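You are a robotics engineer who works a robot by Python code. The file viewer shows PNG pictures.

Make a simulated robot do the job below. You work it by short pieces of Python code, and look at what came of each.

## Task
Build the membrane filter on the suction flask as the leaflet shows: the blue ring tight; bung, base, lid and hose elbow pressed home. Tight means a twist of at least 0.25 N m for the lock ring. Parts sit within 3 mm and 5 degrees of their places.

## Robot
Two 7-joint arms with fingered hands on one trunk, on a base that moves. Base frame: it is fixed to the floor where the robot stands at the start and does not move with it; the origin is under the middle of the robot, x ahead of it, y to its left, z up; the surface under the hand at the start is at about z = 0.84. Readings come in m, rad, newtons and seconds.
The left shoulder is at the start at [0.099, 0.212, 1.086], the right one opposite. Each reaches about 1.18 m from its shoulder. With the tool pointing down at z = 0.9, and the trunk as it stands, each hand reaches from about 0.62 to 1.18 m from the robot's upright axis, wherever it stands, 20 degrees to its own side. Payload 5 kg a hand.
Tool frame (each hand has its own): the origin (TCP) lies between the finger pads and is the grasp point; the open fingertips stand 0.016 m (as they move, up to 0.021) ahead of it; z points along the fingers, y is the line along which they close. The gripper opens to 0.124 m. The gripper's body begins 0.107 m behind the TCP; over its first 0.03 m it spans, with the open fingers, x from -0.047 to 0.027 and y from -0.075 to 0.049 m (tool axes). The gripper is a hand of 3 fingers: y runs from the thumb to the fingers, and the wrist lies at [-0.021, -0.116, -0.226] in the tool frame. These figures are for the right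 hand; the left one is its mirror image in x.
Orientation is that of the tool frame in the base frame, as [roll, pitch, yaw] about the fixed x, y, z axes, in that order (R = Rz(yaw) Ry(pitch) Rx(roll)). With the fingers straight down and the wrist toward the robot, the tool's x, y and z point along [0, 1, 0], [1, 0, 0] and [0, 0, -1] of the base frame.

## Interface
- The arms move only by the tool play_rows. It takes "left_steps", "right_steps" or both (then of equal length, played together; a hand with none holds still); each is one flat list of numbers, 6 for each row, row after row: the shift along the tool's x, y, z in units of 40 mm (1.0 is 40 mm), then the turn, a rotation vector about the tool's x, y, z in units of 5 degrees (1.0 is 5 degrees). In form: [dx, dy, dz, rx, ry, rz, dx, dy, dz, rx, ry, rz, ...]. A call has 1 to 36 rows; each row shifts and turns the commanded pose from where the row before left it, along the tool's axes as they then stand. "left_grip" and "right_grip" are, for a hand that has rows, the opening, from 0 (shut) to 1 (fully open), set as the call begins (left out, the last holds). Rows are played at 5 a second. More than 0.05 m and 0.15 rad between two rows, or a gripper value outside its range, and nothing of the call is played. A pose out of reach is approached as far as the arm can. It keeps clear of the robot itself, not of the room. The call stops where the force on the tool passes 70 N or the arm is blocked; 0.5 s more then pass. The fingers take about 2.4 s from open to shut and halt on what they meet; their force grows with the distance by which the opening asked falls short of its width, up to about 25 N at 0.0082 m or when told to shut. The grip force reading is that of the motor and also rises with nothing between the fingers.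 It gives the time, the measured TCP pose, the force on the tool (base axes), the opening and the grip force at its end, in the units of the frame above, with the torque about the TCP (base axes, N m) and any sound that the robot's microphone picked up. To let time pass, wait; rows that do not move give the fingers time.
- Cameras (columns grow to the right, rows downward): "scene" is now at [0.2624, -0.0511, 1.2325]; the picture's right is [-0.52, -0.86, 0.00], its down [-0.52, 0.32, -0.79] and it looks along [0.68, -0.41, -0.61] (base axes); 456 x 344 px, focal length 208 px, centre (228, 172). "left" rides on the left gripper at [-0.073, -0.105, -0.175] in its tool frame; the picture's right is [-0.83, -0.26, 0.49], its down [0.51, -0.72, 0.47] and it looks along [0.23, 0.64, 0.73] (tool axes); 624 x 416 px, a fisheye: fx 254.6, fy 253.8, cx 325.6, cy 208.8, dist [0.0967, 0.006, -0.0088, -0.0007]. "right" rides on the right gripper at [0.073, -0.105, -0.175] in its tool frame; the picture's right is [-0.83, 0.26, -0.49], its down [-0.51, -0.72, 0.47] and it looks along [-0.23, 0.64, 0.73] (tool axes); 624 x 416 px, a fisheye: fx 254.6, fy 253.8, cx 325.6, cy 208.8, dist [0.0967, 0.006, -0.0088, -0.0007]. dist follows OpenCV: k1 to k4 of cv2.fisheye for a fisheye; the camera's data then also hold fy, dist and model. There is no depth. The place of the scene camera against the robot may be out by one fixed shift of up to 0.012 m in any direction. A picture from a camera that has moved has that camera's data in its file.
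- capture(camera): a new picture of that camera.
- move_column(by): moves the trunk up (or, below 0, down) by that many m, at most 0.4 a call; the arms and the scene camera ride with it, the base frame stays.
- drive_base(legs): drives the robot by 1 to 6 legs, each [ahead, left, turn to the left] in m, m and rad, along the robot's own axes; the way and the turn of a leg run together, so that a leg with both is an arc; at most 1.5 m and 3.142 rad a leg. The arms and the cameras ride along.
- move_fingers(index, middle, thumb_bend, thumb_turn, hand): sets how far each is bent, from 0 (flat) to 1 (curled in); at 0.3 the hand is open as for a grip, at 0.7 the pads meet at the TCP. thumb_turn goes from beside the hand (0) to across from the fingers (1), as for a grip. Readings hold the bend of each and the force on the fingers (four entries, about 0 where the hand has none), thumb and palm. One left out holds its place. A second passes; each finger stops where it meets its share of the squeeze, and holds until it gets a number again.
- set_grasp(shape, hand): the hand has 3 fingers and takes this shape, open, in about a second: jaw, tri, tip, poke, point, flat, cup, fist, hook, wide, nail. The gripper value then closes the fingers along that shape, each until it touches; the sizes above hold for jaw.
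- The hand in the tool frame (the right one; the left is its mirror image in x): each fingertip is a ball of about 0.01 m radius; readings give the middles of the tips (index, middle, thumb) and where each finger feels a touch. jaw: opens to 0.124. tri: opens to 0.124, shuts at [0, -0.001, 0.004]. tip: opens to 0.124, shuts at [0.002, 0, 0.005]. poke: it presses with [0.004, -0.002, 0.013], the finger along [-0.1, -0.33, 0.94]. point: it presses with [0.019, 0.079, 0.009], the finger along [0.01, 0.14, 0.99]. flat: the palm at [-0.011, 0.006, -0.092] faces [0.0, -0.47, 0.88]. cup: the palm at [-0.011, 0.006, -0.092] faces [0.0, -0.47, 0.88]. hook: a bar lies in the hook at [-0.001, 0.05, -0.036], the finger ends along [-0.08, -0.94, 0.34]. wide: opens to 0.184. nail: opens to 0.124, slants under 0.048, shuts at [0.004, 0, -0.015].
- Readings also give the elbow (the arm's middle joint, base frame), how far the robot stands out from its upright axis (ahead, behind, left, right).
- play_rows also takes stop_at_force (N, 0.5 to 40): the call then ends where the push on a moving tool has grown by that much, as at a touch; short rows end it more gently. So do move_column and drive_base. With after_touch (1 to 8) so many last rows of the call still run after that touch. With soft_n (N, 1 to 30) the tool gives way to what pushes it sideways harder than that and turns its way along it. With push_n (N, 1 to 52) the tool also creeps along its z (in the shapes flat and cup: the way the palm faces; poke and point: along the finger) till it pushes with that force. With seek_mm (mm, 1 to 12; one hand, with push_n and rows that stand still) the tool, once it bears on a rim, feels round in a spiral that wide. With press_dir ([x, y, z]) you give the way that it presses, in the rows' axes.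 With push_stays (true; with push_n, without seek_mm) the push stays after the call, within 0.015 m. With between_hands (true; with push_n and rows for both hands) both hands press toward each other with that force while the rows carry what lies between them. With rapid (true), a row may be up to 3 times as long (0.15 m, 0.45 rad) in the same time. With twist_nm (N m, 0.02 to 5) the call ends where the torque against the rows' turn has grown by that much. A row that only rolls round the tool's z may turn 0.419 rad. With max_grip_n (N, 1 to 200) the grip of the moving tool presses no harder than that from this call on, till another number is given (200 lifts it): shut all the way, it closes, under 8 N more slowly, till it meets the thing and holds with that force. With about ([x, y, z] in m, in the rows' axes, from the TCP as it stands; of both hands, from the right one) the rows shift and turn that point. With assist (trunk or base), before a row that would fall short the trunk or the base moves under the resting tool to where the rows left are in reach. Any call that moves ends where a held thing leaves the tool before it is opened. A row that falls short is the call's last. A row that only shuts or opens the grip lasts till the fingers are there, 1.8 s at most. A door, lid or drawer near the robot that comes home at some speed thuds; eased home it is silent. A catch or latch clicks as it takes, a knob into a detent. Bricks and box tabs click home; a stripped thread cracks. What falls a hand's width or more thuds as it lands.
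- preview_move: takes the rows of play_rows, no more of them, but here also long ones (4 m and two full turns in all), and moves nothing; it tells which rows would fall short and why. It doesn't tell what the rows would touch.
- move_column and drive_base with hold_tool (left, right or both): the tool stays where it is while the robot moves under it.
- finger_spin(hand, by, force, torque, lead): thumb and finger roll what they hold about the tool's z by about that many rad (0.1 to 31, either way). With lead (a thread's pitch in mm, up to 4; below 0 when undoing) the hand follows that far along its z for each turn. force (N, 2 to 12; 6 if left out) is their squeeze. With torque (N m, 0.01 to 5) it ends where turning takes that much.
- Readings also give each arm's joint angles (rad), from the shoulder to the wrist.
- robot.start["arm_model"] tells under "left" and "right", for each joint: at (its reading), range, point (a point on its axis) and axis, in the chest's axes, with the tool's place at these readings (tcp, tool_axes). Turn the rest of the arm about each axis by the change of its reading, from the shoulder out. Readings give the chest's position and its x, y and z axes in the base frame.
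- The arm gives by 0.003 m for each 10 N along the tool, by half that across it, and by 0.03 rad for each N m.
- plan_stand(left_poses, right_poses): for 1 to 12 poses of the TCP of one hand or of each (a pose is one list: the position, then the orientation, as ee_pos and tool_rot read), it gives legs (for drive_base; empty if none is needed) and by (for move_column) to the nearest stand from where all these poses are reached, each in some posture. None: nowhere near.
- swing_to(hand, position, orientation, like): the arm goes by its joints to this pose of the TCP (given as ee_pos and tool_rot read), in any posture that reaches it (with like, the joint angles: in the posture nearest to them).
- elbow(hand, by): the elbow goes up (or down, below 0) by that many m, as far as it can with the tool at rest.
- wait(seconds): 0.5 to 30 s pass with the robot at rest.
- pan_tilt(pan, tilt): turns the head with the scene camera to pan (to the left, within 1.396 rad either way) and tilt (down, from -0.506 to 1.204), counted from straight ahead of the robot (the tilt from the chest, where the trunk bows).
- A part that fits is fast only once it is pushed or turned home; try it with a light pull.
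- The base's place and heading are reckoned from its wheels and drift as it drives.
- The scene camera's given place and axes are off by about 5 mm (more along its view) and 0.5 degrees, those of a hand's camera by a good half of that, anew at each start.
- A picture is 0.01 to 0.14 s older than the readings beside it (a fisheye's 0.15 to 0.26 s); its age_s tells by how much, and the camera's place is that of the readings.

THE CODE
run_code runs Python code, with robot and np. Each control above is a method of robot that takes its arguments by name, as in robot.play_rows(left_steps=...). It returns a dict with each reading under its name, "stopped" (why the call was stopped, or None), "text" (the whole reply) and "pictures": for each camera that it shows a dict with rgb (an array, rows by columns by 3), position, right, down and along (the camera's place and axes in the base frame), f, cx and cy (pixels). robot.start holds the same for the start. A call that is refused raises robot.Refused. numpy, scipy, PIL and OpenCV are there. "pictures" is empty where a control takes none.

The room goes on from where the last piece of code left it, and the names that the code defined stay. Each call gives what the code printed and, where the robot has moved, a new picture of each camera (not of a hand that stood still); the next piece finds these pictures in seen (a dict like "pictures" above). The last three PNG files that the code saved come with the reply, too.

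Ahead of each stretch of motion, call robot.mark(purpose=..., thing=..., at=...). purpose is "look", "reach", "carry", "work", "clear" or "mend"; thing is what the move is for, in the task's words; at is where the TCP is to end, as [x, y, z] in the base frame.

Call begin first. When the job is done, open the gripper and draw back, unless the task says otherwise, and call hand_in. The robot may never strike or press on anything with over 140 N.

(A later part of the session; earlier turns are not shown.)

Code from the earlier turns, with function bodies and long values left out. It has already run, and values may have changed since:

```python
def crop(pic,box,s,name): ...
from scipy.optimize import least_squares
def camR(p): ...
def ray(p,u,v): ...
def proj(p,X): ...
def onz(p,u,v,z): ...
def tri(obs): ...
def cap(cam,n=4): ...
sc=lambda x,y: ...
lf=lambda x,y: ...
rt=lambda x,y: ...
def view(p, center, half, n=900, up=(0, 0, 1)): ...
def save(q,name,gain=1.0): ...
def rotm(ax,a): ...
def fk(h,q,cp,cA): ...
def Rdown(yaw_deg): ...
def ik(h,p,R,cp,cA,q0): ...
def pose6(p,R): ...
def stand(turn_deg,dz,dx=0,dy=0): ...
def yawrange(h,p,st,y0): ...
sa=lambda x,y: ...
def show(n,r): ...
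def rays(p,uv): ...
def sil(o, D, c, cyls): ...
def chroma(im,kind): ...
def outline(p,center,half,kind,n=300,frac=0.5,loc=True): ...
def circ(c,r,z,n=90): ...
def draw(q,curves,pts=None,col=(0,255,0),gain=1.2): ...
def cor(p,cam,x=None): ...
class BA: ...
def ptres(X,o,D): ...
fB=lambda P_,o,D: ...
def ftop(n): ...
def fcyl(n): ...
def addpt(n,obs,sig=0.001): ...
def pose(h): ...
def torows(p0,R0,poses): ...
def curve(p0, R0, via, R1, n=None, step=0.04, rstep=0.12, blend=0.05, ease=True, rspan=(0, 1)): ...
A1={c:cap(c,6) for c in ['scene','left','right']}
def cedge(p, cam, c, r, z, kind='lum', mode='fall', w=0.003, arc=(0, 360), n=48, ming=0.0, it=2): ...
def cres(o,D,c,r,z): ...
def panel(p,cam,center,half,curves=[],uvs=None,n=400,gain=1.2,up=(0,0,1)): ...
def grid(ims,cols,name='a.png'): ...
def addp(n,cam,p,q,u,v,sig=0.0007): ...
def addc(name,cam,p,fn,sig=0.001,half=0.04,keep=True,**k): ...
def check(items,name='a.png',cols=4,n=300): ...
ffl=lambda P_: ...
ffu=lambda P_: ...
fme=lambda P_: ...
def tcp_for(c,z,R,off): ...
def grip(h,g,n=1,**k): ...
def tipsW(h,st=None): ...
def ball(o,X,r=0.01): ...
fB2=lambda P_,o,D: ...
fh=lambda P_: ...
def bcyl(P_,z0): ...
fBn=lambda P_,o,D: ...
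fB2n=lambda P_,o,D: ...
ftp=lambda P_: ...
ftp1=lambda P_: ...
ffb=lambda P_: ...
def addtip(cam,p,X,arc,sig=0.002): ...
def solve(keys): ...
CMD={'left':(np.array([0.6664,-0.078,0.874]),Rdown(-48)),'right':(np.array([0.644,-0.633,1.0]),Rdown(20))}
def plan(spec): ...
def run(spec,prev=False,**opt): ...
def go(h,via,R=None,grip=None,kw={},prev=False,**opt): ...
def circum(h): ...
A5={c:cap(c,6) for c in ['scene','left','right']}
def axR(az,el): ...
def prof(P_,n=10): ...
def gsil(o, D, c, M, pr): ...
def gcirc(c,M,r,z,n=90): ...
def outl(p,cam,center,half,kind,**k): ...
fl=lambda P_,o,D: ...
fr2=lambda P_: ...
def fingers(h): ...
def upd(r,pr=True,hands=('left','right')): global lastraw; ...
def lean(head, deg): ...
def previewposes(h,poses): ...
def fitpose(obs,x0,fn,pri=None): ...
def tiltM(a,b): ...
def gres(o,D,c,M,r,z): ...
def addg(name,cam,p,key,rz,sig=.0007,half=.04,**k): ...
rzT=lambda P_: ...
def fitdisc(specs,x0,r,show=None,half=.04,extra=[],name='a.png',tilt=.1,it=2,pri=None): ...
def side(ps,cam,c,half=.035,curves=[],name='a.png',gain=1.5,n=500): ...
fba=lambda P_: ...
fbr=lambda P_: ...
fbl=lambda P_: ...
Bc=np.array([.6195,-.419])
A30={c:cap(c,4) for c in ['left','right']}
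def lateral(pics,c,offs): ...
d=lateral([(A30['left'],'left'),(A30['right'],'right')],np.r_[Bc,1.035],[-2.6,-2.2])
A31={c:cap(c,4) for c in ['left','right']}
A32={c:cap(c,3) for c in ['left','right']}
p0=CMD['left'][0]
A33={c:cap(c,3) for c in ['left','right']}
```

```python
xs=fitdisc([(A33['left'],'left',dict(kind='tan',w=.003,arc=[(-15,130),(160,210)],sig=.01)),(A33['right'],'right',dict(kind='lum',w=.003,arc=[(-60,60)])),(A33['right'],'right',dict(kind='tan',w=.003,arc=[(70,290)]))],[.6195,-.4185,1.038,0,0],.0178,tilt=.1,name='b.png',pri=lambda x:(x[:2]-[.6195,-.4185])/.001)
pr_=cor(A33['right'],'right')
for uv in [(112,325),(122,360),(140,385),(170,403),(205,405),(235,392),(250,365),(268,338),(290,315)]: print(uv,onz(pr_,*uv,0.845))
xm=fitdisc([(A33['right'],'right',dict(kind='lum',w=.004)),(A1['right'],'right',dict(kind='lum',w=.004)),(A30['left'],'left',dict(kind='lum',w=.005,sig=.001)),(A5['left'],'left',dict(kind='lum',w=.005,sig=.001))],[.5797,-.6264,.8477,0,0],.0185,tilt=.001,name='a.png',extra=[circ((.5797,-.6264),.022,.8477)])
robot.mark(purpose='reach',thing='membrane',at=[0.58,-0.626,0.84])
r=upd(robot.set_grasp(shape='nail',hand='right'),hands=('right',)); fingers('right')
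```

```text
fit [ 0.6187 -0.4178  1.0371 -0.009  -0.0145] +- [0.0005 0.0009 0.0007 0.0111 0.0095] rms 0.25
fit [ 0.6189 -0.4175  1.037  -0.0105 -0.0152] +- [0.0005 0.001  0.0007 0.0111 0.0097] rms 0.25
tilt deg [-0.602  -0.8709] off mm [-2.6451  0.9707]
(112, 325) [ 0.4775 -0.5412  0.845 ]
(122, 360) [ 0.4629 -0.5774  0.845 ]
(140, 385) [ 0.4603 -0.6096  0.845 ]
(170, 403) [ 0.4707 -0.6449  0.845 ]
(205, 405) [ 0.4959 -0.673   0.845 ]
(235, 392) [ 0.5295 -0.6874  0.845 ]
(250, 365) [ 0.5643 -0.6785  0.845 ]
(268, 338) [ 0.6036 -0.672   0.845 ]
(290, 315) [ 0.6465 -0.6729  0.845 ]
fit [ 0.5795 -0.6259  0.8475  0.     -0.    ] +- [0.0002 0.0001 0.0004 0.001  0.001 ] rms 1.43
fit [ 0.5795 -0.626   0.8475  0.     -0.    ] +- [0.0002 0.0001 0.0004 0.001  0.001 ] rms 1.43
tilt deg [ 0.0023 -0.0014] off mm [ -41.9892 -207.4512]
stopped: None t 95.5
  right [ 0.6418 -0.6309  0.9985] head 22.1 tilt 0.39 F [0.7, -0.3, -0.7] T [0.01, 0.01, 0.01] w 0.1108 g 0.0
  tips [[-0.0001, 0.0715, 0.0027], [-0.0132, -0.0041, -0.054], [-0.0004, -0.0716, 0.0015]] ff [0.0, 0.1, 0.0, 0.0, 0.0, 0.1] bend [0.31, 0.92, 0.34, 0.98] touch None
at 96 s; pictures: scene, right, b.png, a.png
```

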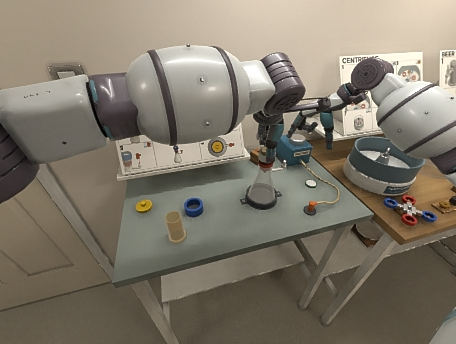

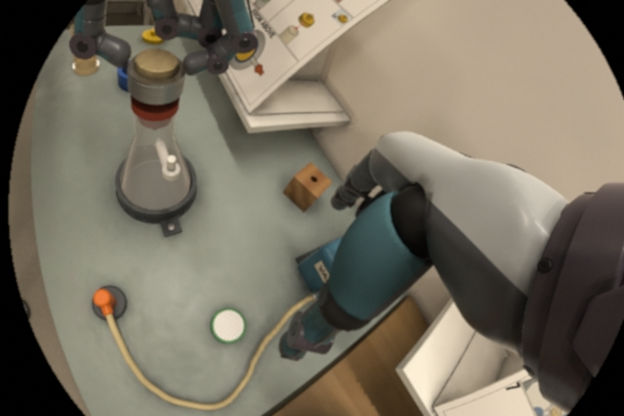

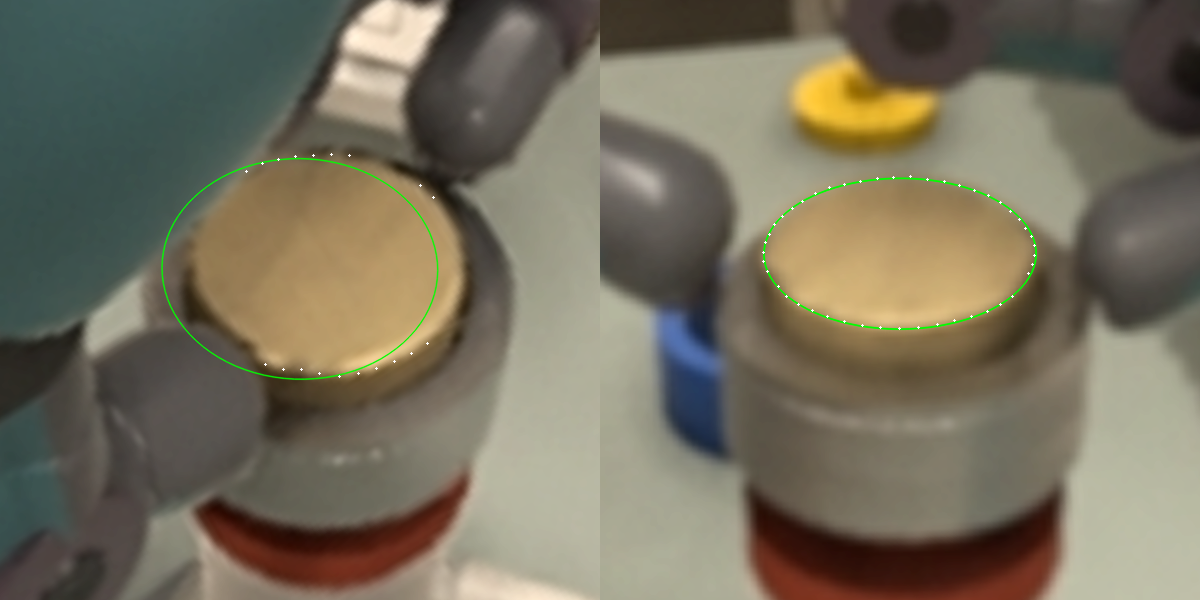

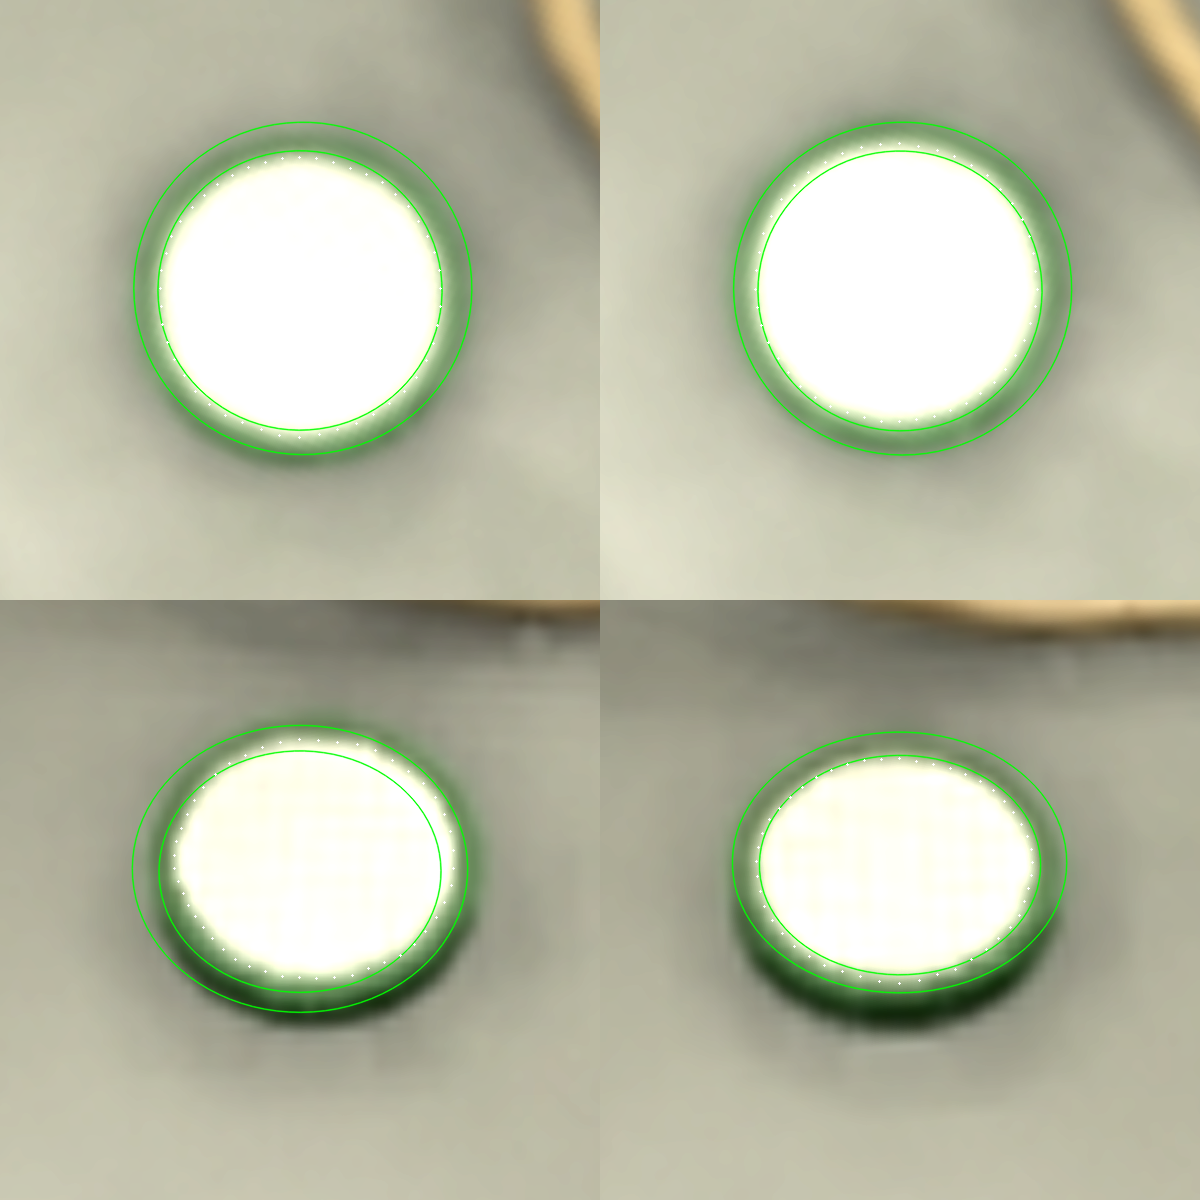

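```python
Rr=Rdown(8); CMD['right']=pose('right'); p0=CMD['left'][0]
tm=tcp_for(xm,0.868,Rr,(0.003,0))
robot.mark(purpose='reach',thing='membrane (right hand); left hand clears toward the funnel',at=tm.tolist())
spec={'left':dict(via=[p0+[0,0,.035],(0.66,-0.31,1.06),(0.69,-0.21,1.02)],R=Rdown(-65),kw=dict(step=.03,blend=.025,rspan=(.2,1))),
 'right':dict(via=[tm+[0.005,0,.06],tm],R=Rr,grip=0.047/0.124,kw=dict(step=.03,blend=.04,rspan=(0,.7)))}
run(spec,prev=True); run(spec); fingers('right')
A34={c:cap(c,4) for c in ['left','right','scene']}
T=tipsW('right'); print(T)
grid([panel(A34[c],c,xm[:3]+[0,0,.01],.05,[circ(xm,.022,xm[2])]+[ball(A34[c]['position'],x,.009) for x in T[[0,2]]],n=600,gain=1.3) for c in ['right','scene']]+[panel(A34['left'],'left',np.r_[Bc,1.03],.04,[circ(Bc,.018,1.037)],n=600,gain=1.3)],2)
```

```text
11 rows: every row is in reach
left fingertips at the last pose, as now bent (base frame): [[0.701, -0.241, 1.034], [0.7, -0.202, 1.077], [0.674, -0.183, 1.036]]
right fingertips at the last pose, as now bent (base frame): [[0.651, -0.62, 0.865], [0.578, -0.643, 0.925], [0.509, -0.64, 0.866]]
stopped: None t 99.7
  left [ 0.6917 -0.2107  1.0199] head -65.1 tilt 0.18 F [0.2, 0.5, -0.3] T [-0.04, -0.02, 0.0] w 0.0422 g 0.0
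  right [ 0.58   -0.6313  0.8687] head 8.0 tilt 0.35 F [0.5, -0.1, -0.2] T [0.0, 0.02, 0.0] w 0.0484 g 0.1
  | left joints allow a turn about the tool's z of: [2.967, -2.967] | right joints allow a turn about the tool's z of: [1.571, -2.967]
  err mm [ 1.7 -0.7 -0.1]
  err mm [ 0.1 -2.4  0.7]
  tips [[0.0032, 0.0329, -0.0139], [-0.0132, -0.0049, -0.0577], [0.0031, -0.0345, -0.0174]] ff [0.1, 0.0, 0.0, 0.1, 0.0, 0.0] bend [0.64, 0.93, 0.44, 1.0] touch None
[[ 0.6121 -0.6236  0.8828]
 [ 0.5767 -0.6453  0.9263]
 [ 0.5453 -0.6331  0.886 ]]
at 100 s; pictures: scene, right, left, a.png
```

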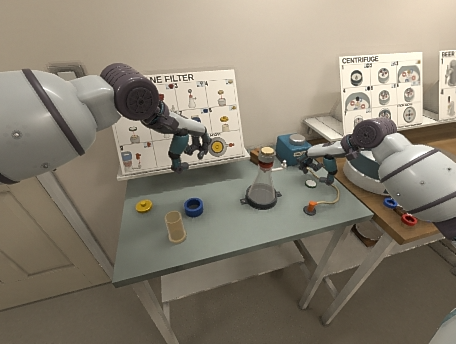

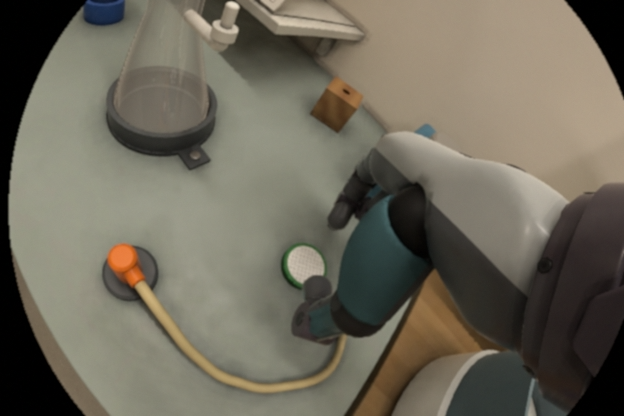

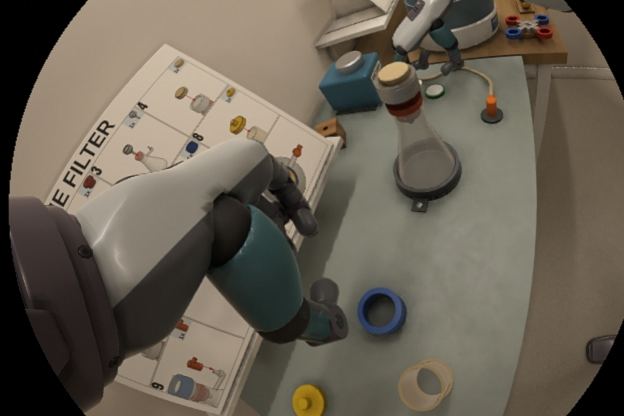

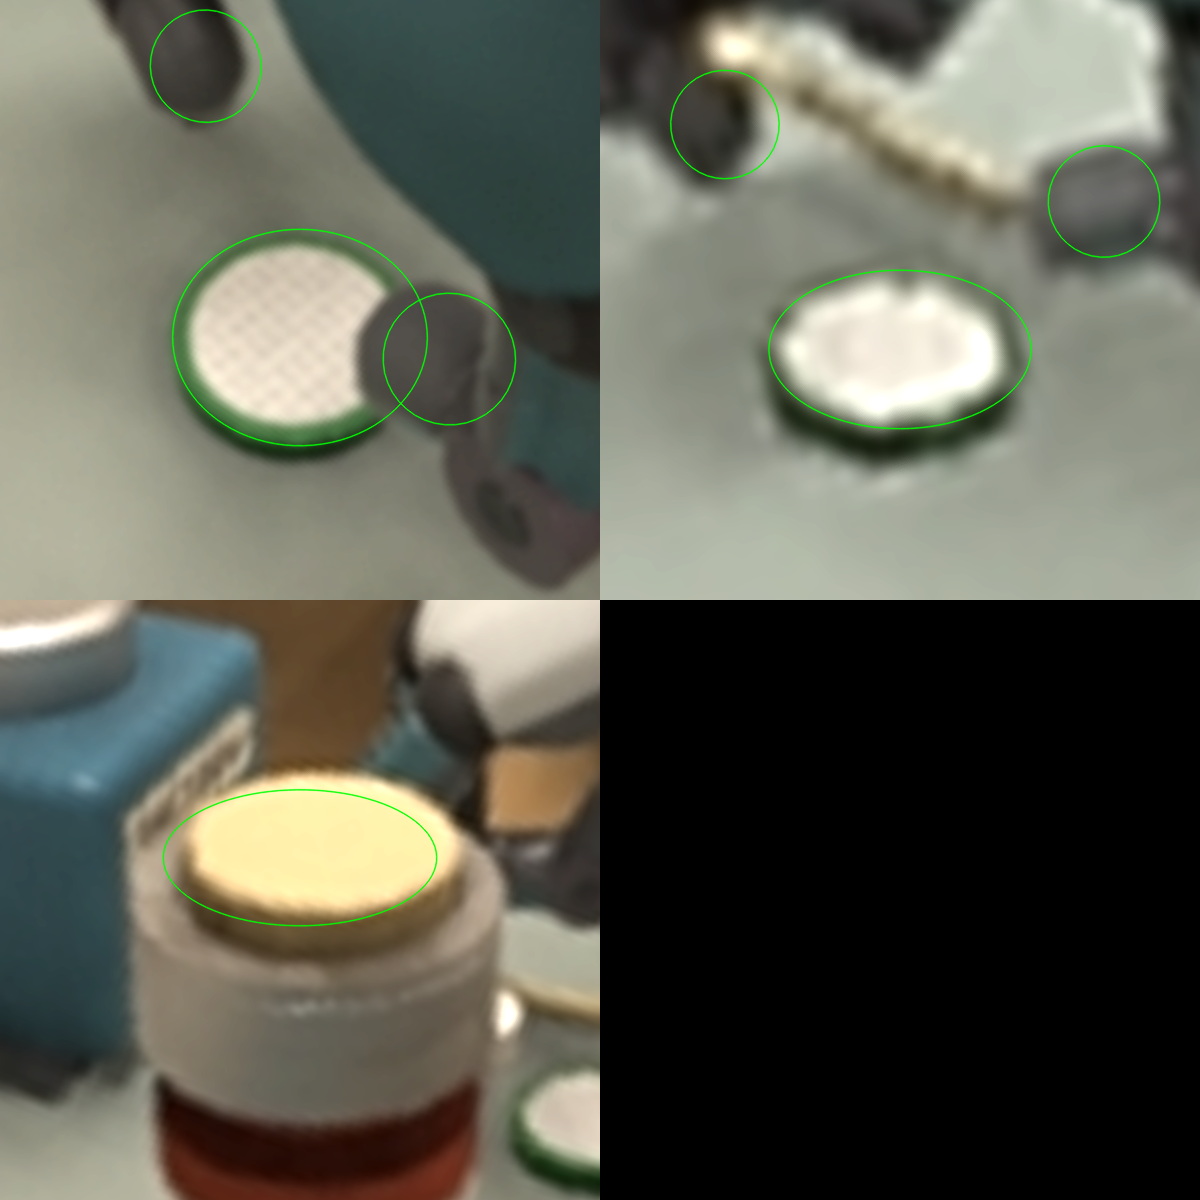

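```python
p0=CMD['right'][0]; d=np.array([-.0005,.0008,0])
go('right',[p0+d+[0,0,-.012],np.r_[(p0+d)[:2],0.829]],kw=dict(n=12,ease=False,blend=.005),stop_at_force=3); fingers('right')
A35={c:cap(c,3) for c in ['right']}
T=tipsW('right'); print(T)
grid([panel(A35[c],c,xm[:3],.045,k,n=600,gain=1.4) for c in ['right'] for k in ([],[circ(xm,.022,xm[2])]+[ball(A35[c]['position'],x,.009) for x in T[[0,2]]])],2)
```

```text
stopped: stopped in row 12 (right hand): the force on the tool changed by as much as was asked; the commanded pose now lies on the row's line, as far along as the tool got t 102.6
  right [ 0.5826 -0.6303  0.8353] head 8.0 tilt 0.35 F [0.9, -0.3, 1.3] T [0.02, -0.04, 0.05] w 0.0482 g 0.1
  | right joints allow a turn about the tool's z of: [1.571, -2.967] | stopped in row 12 (right hand): the force on the tool changed by as much as was asked; the commanded pose now lies on the row's line, as far along as the tool got
  (cmd resynced)
  tips [[0.0032, 0.0329, -0.0139], [-0.0132, -0.0049, -0.0577], [0.0031, -0.0345, -0.0174]] ff [1.3, 0.1, 0.1, 0.0, 0.0, 0.1] bend [0.64, 0.93, 0.44, 1.0] touch [[0.008, 0.0288, -0.0038], None, None]
[[ 0.6147 -0.6226  0.8494]
 [ 0.5793 -0.6443  0.8929]
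 [ 0.5479 -0.6321  0.8526]]
at 103 s; pictures: scene, right, a.png
```

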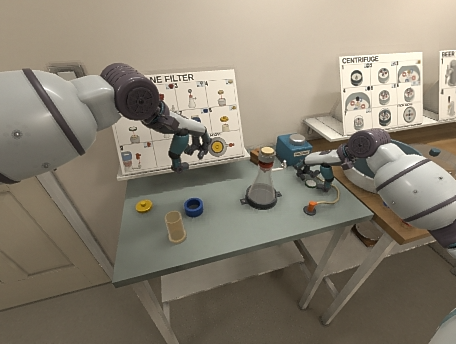

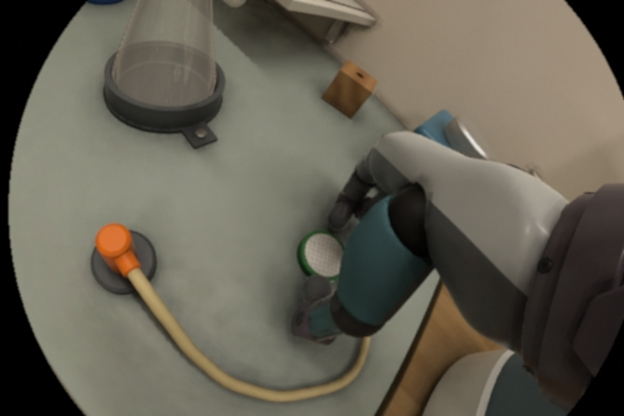

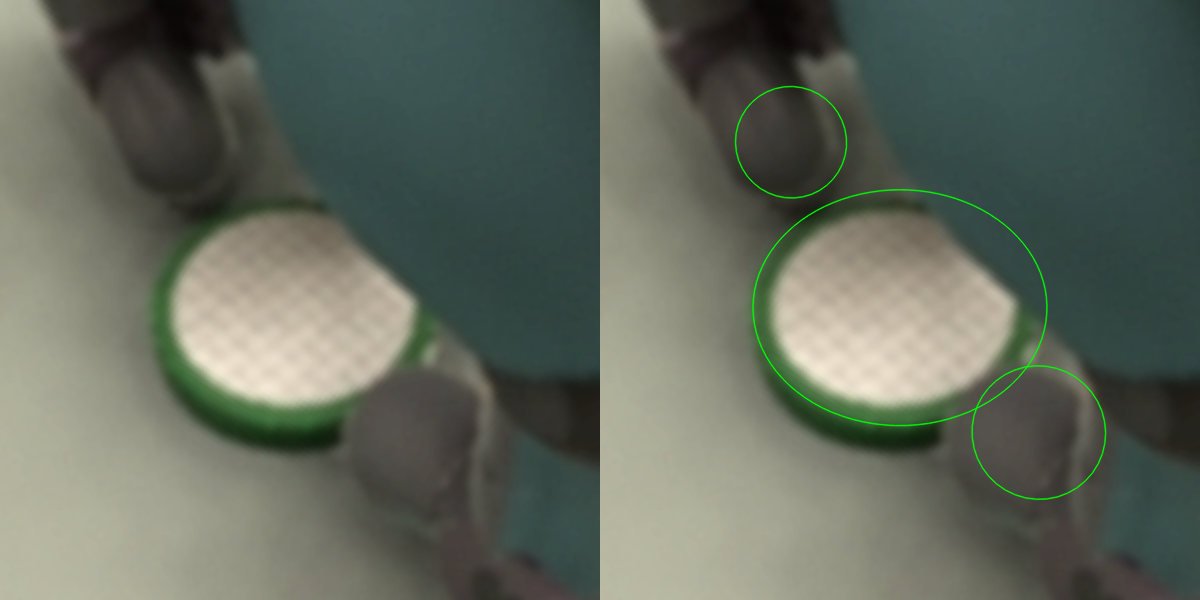

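```python
r=upd(robot.play_rows(right_steps=[0]*6*3,push_n=3),hands=('right',)); fingers('right')
r=upd(robot.play_rows(right_steps=[0]*6*4,right_grip=0.0,max_grip_n=5,push_n=3),hands=('right',)); fingers('right'); CMD['right']=pose('right')
robot.mark(purpose='carry',thing='membrane',at=[0.62,-0.419,1.035])
p0=CMD['right'][0]
go('right',[p0+[0,0,.009]],kw=dict(n=2)); fingers('right')
A36=cap('right',2)
upd(robot.wait(seconds=1.0),hands=('right',)); fingers('right')
A37=cap('right',2); c=pose('right')[0]+[0,.003,.013]
side([A36,A37],'right',c,.04,n=600,gain=1.5)
```

```text
stopped: None t 103.4
  right [ 0.5822 -0.6297  0.8354] head 8.0 tilt 0.35 F [1.5, -0.7, 2.2] T [0.04, -0.04, -0.02] w 0.047 g 0.1
  | right joints allow a turn about the tool's z of: [1.571, -2.967]
  tips [[0.0029, 0.0333, -0.0148], [-0.0132, -0.0049, -0.0577], [0.0031, -0.0345, -0.0174]] ff [2.2, 0.0, 0.0, 0.1, 0.0, 0.1] bend [0.65, 0.93, 0.44, 1.0] touch [[0.0075, 0.0284, -0.0038], None, None]
stopped: None t 105.3
  right [ 0.5819 -0.6295  0.8352] head 8.0 tilt 0.19 F [0.5, -0.2, 3.7] T [0.02, 0.0, -0.01] w 0.0368 g 4.7
  | right joints allow a turn about the tool's z of: [1.571, -2.967]
  tips [[0.0039, 0.0278, -0.0149], [-0.0127, -0.0041, -0.0682], [0.0025, -0.0292, -0.0166]] ff [4.8, 0.0, 0.1, 0.0, 5.2, 0.0] bend [0.7, 0.99, 0.5, 1.0] touch [[0.0041, 0.0215, -0.0115], None, [0.0034, -0.021, -0.0106]]
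stopped: None t 106.1
  right [ 0.5812 -0.6287  0.8422] head 8.0 tilt 0.19 F [0.0, 0.2, -0.4] T [-0.03, -0.01, -0.02] w 0.0351 g 4.6
  | right joints allow a turn about the tool's z of: [1.571, -2.967]
  err mm [-0.7  0.8 -2. ]
  tips [[0.0047, 0.0278, -0.0143], [-0.0131, -0.0026, -0.0687], [0.0028, -0.0287, -0.0165]] ff [4.5, 0.1, 0.1, 0.1, 4.4, 0.0] bend [0.7, 1.0, 0.5, 1.0] touch [[0.0015, 0.0211, -0.0067], None, [-0.0009, -0.0202, -0.007]]
stopped: None t 107.1
  right [ 0.5812 -0.6288  0.8421] head 8.0 tilt 0.19 F [0.3, -0.5, 0.3] T [-0.01, -0.01, -0.01] w 0.0351 g 4.9
  tips [[0.0047, 0.0278, -0.0143], [-0.0131, -0.0026, -0.0687], [0.0028, -0.0287, -0.0165]] ff [4.5, 0.1, 0.0, 0.0, 4.5, 0.0] bend [0.7, 1.0, 0.5, 1.0] touch [[0.001, 0.0213, -0.0071], None, [0.0004, -0.0211, -0.0066]]
at 107 s; pictures: scene, right, a.png
```

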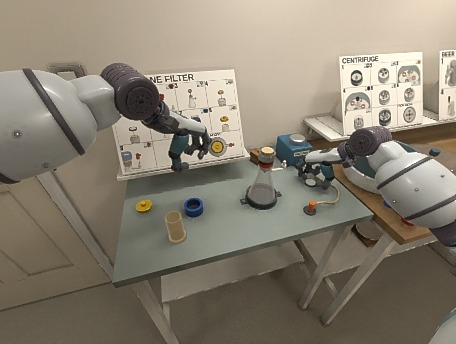

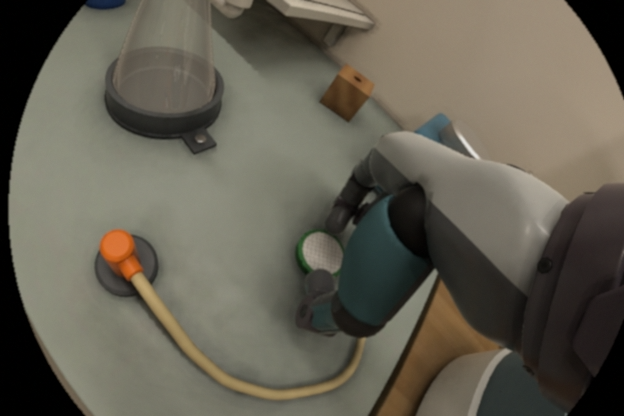

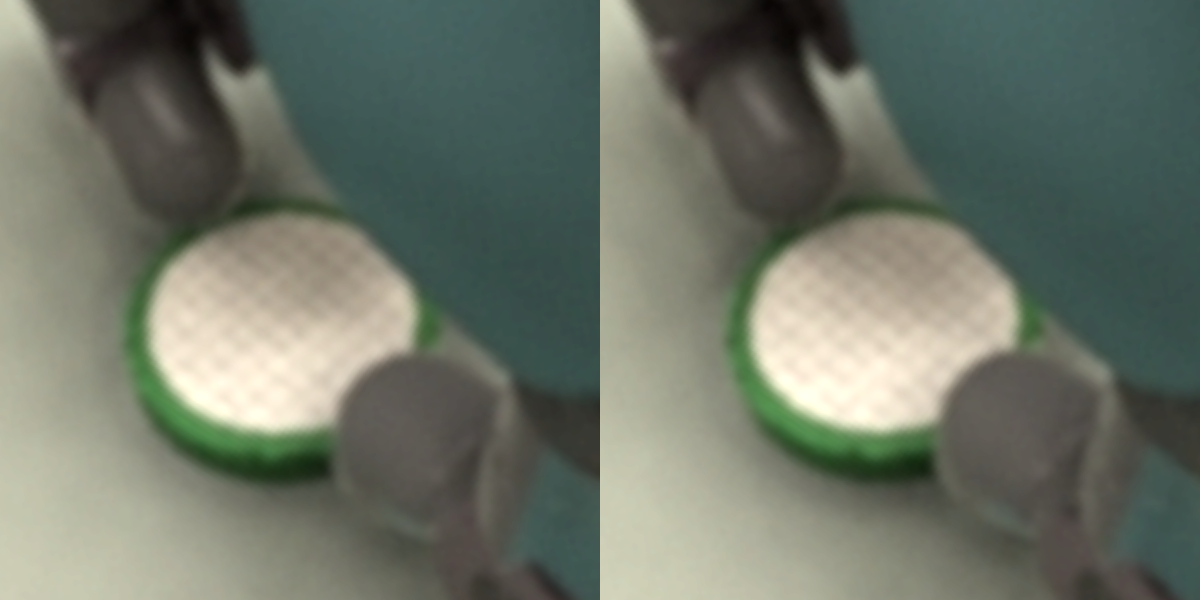

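```python
Rr=Rdown(8); t=tcp_for((.6195,-.4185),1.043,Rr,(0.003,0))
p0=CMD['right'][0]
go('right',[p0+[0,0,.19],t+[0,-.05,.02],t],Rr,kw=dict(step=.022,blend=.07)); fingers('right')
A38={c:cap(c,4) for c in ['left','right']}
grid([panel(A38[c],c,np.r_[Bc,1.04],.04,[],n=700,gain=1.3) for c in ['left','right']],2)
```

```text
stopped: None t 111.4
  right [ 0.6217 -0.4198  1.0413] head 8.0 tilt 0.16 F [0.9, -1.2, 0.7] T [0.04, 0.01, 0.03] w 0.0335 g 4.9
  | right joints allow a turn about the tool's z of: [1.047, -3.491]
  err mm [ 1.8  1.7 -1.7]
  tips [[0.004, 0.0275, -0.0139], [-0.0131, -0.0026, -0.0687], [0.0036, -0.0287, -0.0158]] ff [5.0, 0.1, 0.1, 0.1, 4.8, 0.1] bend [0.7, 1.0, 0.5, 1.0] touch [[0.0005, 0.0206, -0.006], None, [0.0016, -0.0212, -0.006]]
at 111 s; pictures: scene, right, a.png
```

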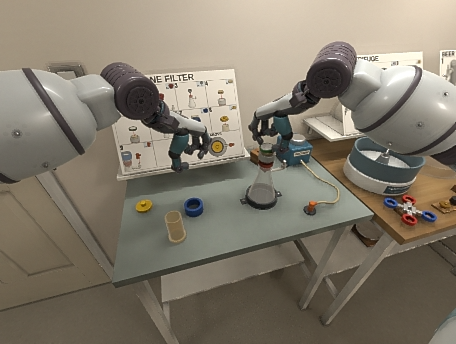

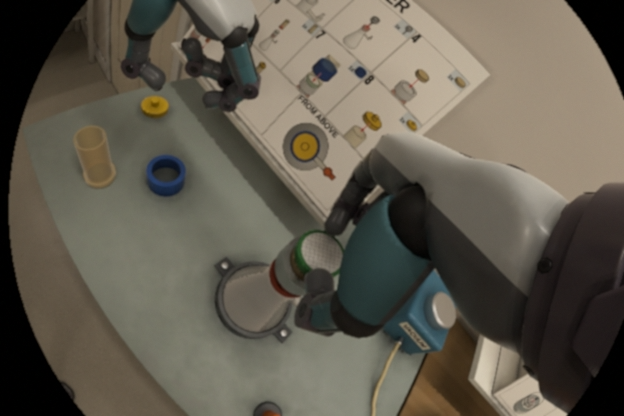

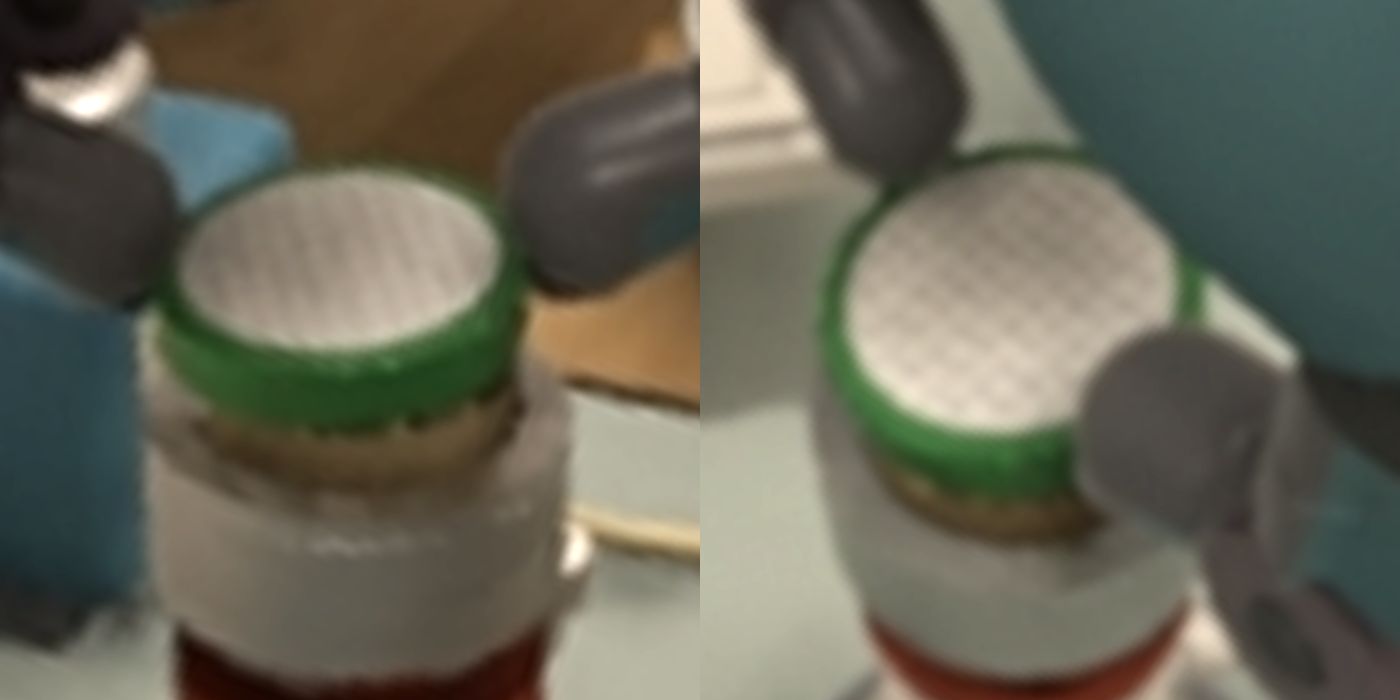

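```python
Bc=np.array([.6195,-.4185]); F=np.r_[Bc,.9875]; ZB=0.9885
def register(p,cam,arc=(-80,80),ref=None,**k):
    c,r,z=ref if ref is not None else (Bc,.023,ZB); q=dict(p)
    for it in range(3):
        pc=cor(q,cam); uv=cedge(q,cam,c,r,z,**{**dict(kind='red',w=.006 if it==0 else .003,arc=arc,n=72),**k}); D=rays(pc,uv); v=view(pc,np.r_[c,z],.04,4)
        s=least_squares(lambda t:cres(pc['position']+t[0]*v['right']+t[1]*v['down'],D,c,r,z)/.0003,[0,0],loss='soft_l1',x_scale=.001)
        q['position']=q['position']+s.x[0]*v['right']+s.x[1]*v['down']
    print(cam,'reg mm',((q['position']-p['position'])*1e3).round(1),'rms',round(float(np.sqrt(np.mean(s.fun**2))*.3),2),len(uv)); return q
def regs(A,**k): return {c:register(A[c],c,**k.get(c,{})) for c in ('left','right') if c in A}
G=regs(A38,right=dict(arc=(-70,60)))
ex=[circ(Bc,.023,ZB),circ(Bc,.0245,1.0315),circ(Bc,.018,1.037)]
x=fitdisc([(G['left'],'left',dict(kind='lum',w=.004)),(G['right'],'right',dict(kind='lum',w=.004,arc=[(-180,20),(160,180)]))],[.621,-.4175,1.051,0,.1],.0183,extra=ex,tilt=.5,half=.05,it=3)
```

```text
left reg mm [ 1.1  1.4 -1.6] rms 0.24 32
right reg mm [-0.4 -3.   0.5] rms 0.2 26
fit [ 0.6221 -0.4184  1.0497  0.044   0.0969] +- [0.0001 0.0002 0.0001 0.0094 0.0076] rms 0.47
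fit [ 0.6221 -0.4184  1.0498  0.0436  0.097 ] +- [0.0001 0.0002 0.0001 0.0093 0.0075] rms 0.49
fit [ 0.6221 -0.4184  1.0498  0.0436  0.097 ] +- [0.0001 0.0002 0.0001 0.0093 0.0075] rms 0.49
tilt deg [2.4986 5.5555] off mm [2.611  0.0561]
at 111 s; pictures: a.png
```

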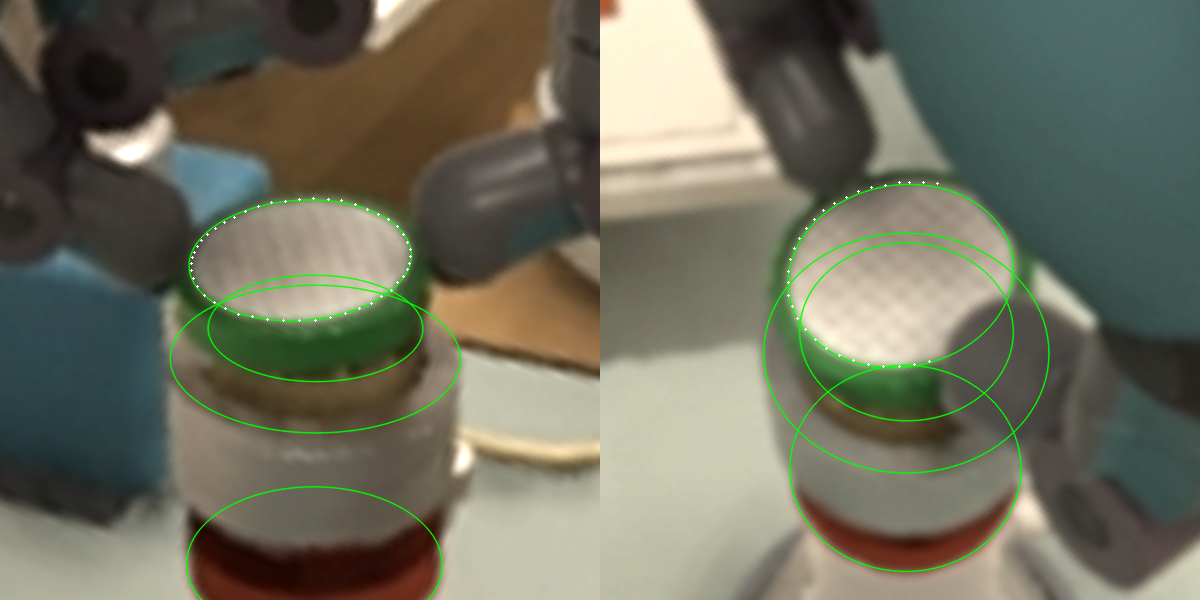

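```python
def align(h,x,target,frac=1.0,**kw):
    # move the hand so that the held part's fitted point x goes to target, levelled
    p0,R0=CMD[h]; pm=pose(h)[0]; Q=tiltM(*(np.array(x[3:5])*frac)).T
    p1=p0+(np.array(target)+Q@(pm-x[:3])-pm); return go(h,[p1],Q@R0,**kw)
align('right',x,np.r_[Bc,1.0465],kw=dict(n=3)); fingers('right')
A39={c:cap(c,4) for c in ['left','right']}
G=regs(A39,right=dict(arc=(-70,60)))
x=fitdisc([(G['left'],'left',dict(kind='lum',w=.004)),(G['right'],'right',dict(kind='lum',w=.004,arc=[(-180,20),(160,180)]))],[*Bc,1.0465,0,0],.0183,extra=ex[:1],tilt=.5,half=.04,it=2)
```

```text
stopped: None t 112.4
  right [ 0.6165 -0.4202  1.0379] head 7.9 tilt 5.89 F [0.1, -0.3, 0.6] T [-0.01, -0.03, 0.01] w 0.0335 g 5.2
  | right joints allow a turn about the tool's z of: [1.222, -3.491]
  err mm [-1.2  0.5 -1.7]
  tips [[0.004, 0.0275, -0.0139], [-0.0131, -0.0026, -0.0687], [0.0036, -0.0287, -0.0158]] ff [5.6, 0.0, 0.0, 0.0, 5.1, 0.1] bend [0.7, 1.0, 0.5, 1.0] touch [[0.0004, 0.0215, -0.0063], None, [0.0012, -0.021, -0.0059]]
left reg mm [ 0.9  1.1 -1.3] rms 0.18 32
right reg mm [-1.7  0.6 -1. ] rms 0.6 26
fit [ 0.6176 -0.4155  1.045  -0.0206  0.0999] +- [0.0002 0.0002 0.0002 0.0142 0.0148] rms 2.23
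fit [ 0.6175 -0.4154  1.0449 -0.0152  0.0965] +- [0.0001 0.0002 0.0001 0.0095 0.0078] rms 0.47
tilt deg [-0.8685  5.5308] off mm [-1.9726  3.1276]
at 113 s; pictures: scene, right, a.png
```

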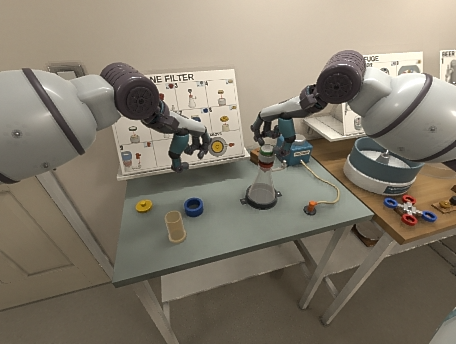

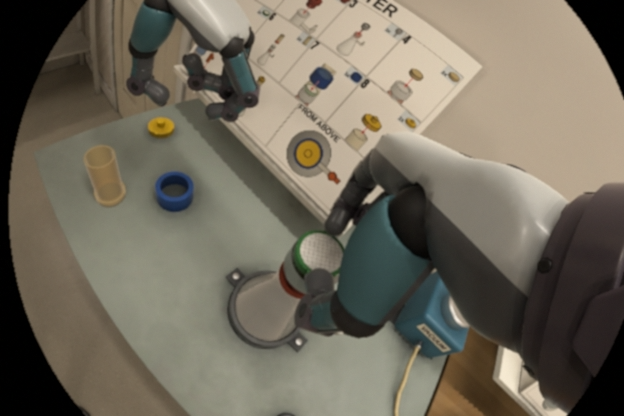

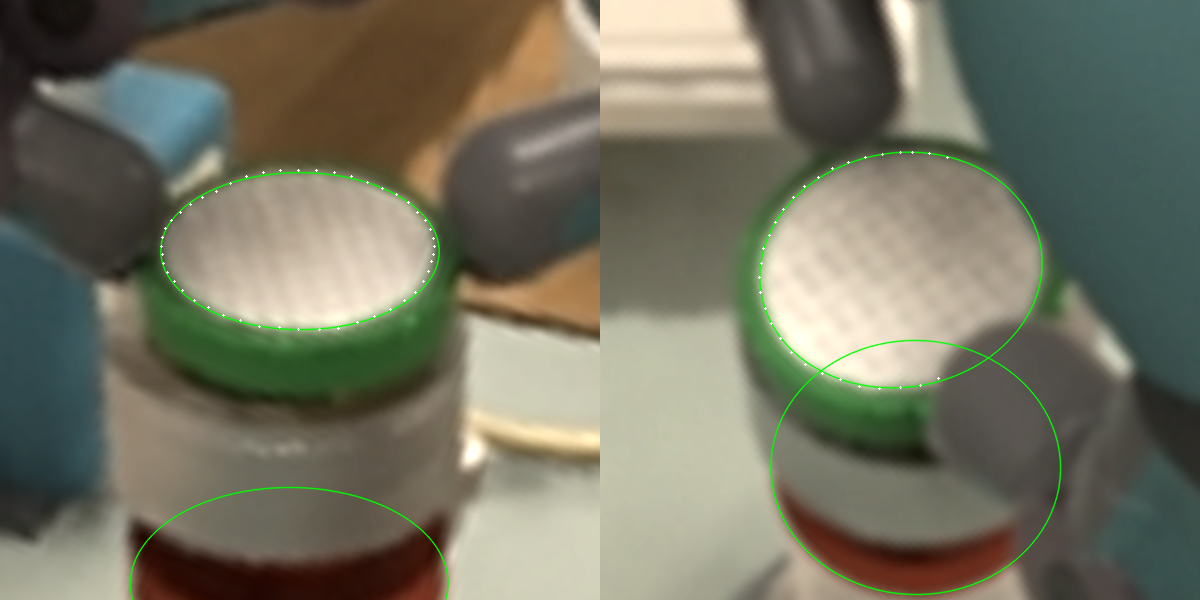

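```python
p0=CMD['right'][0]
go('right',[p0+[.002,-.003,.0012]],kw=dict(n=2)); fingers('right')
def lookm(z):
    global A40,G
    A40={c:cap(c,4) for c in ['left','right']}
    G=regs(A40,right=dict(arc=(-70,40)))
    return fitdisc([(G['left'],'left',dict(kind='lum',w=.004)),(G['right'],'right',dict(kind='lum',w=.004,arc=[(-180,20),(160,180)]))],[*Bc,z,0,0],.0183,extra=ex[:1],tilt=.5,half=.04,it=3)
x=lookm(1.046)
```

```text
stopped: None t 113.3
  right [ 0.6206 -0.4237  1.0389] head 7.8 tilt 5.88 F [0.1, -0.9, 0.1] T [0.0, 0.0, 0.06] w 0.0334 g 4.6
  | right joints allow a turn about the tool's z of: [1.222, -3.491]
  err mm [ 0.9  0.  -1.9]
  tips [[0.004, 0.0275, -0.0139], [-0.0131, -0.0026, -0.0687], [0.0036, -0.0287, -0.0158]] ff [5.7, 0.0, 0.0, 0.1, 5.4, 0.1] bend [0.7, 1.0, 0.5, 1.0] touch [[0.001, 0.0208, -0.006], None, [0.0012, -0.0209, -0.0059]]
left reg mm [ 0.8  1.2 -1.4] rms 0.26 32
right reg mm [-1.2  0.6 -0.7] rms 0.19 22
fit [ 0.6191 -0.418   1.0459 -0.0086  0.1011] +- [0.0001 0.0002 0.0001 0.0104 0.008 ] rms 0.61
fit [ 0.6191 -0.418   1.0459 -0.0104  0.1009] +- [0.0001 0.0002 0.0001 0.0101 0.008 ] rms 0.62
fit [ 0.6191 -0.418   1.0459 -0.0104  0.1009] +- [0.0001 0.0002 0.0001 0.0101 0.008 ] rms 0.62
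tilt deg [-0.5981  5.7821] off mm [-0.3962  0.4981]
at 113 s; pictures: scene, right, a.png
```

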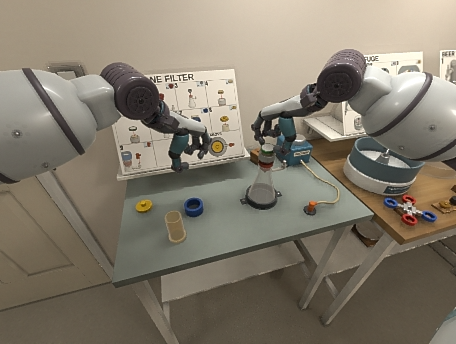

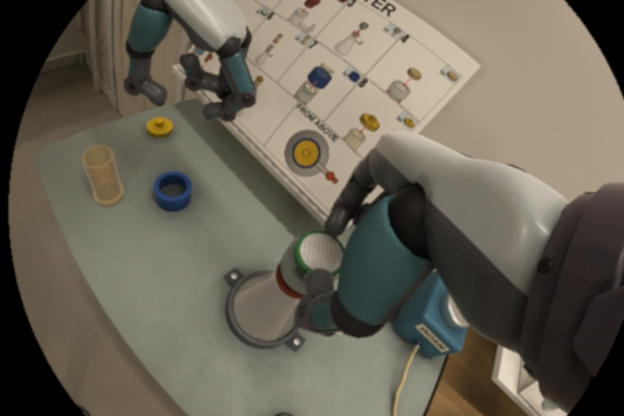

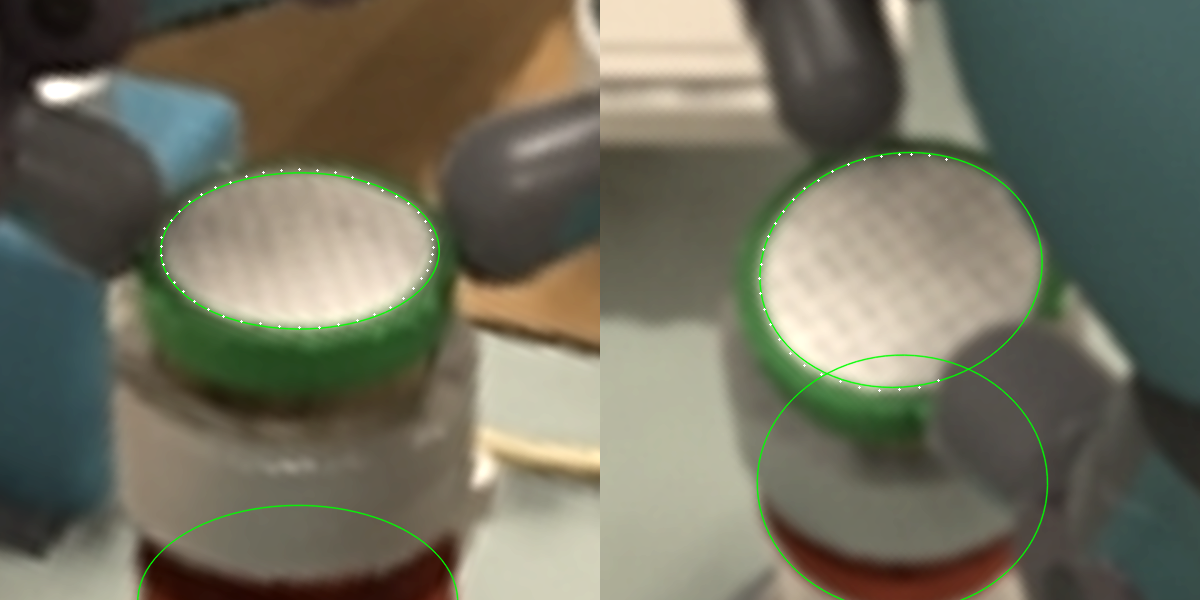

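```python
p0=CMD['right'][0]
go('right',[p0+[-.0003,0,-.012]],kw=dict(n=10,ease=False),stop_at_force=2); fingers('right')
x=lookm(1.040)
```

```text
stopped: stopped in row 7 (right hand): the force on the tool changed by as much as was asked; the commanded pose now lies on the row's line, as far along as the tool got t 115.2
  right [ 0.6187 -0.423   1.0341] head 7.7 tilt 5.78 F [0.8, 0.1, 0.7] T [0.01, -0.02, 0.01] w 0.0335 g 5.3
  | right joints allow a turn about the tool's z of: [1.222, -3.491] | stopped in row 7 (right hand): the force on the tool changed by as much as was asked; the commanded pose now lies on the row's line, as far along as the tool got
  (cmd resynced)
  tips [[0.004, 0.0275, -0.0139], [-0.0131, -0.0026, -0.0687], [0.0036, -0.0287, -0.0158]] ff [6.1, 0.0, 0.0, 0.0, 5.9, 0.0] bend [0.7, 1.0, 0.5, 1.0] touch [[0.0023, 0.0206, -0.0064], None, [0.0009, -0.0208, -0.0064]]
left reg mm [ 1.1  1.3 -1.5] rms 0.24 32
right reg mm [-1.1 -0.5 -0.5] rms 0.17 22
fit [ 0.6187 -0.4185  1.0407 -0.0026 -0.0114] +- [0.0001 0.0002 0.0001 0.0086 0.0072] rms 0.44
fit [ 0.6187 -0.4185  1.0407 -0.0028 -0.0116] +- [0.0001 0.0002 0.0001 0.0086 0.0073] rms 0.46
fit [ 0.6187 -0.4185  1.0407 -0.0028 -0.0116] +- [0.0001 0.0002 0.0001 0.0086 0.0073] rms 0.46
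tilt deg [-0.1626 -0.6646] off mm [-0.8105 -0.0141]
at 115 s; pictures: scene, right, a.png
```

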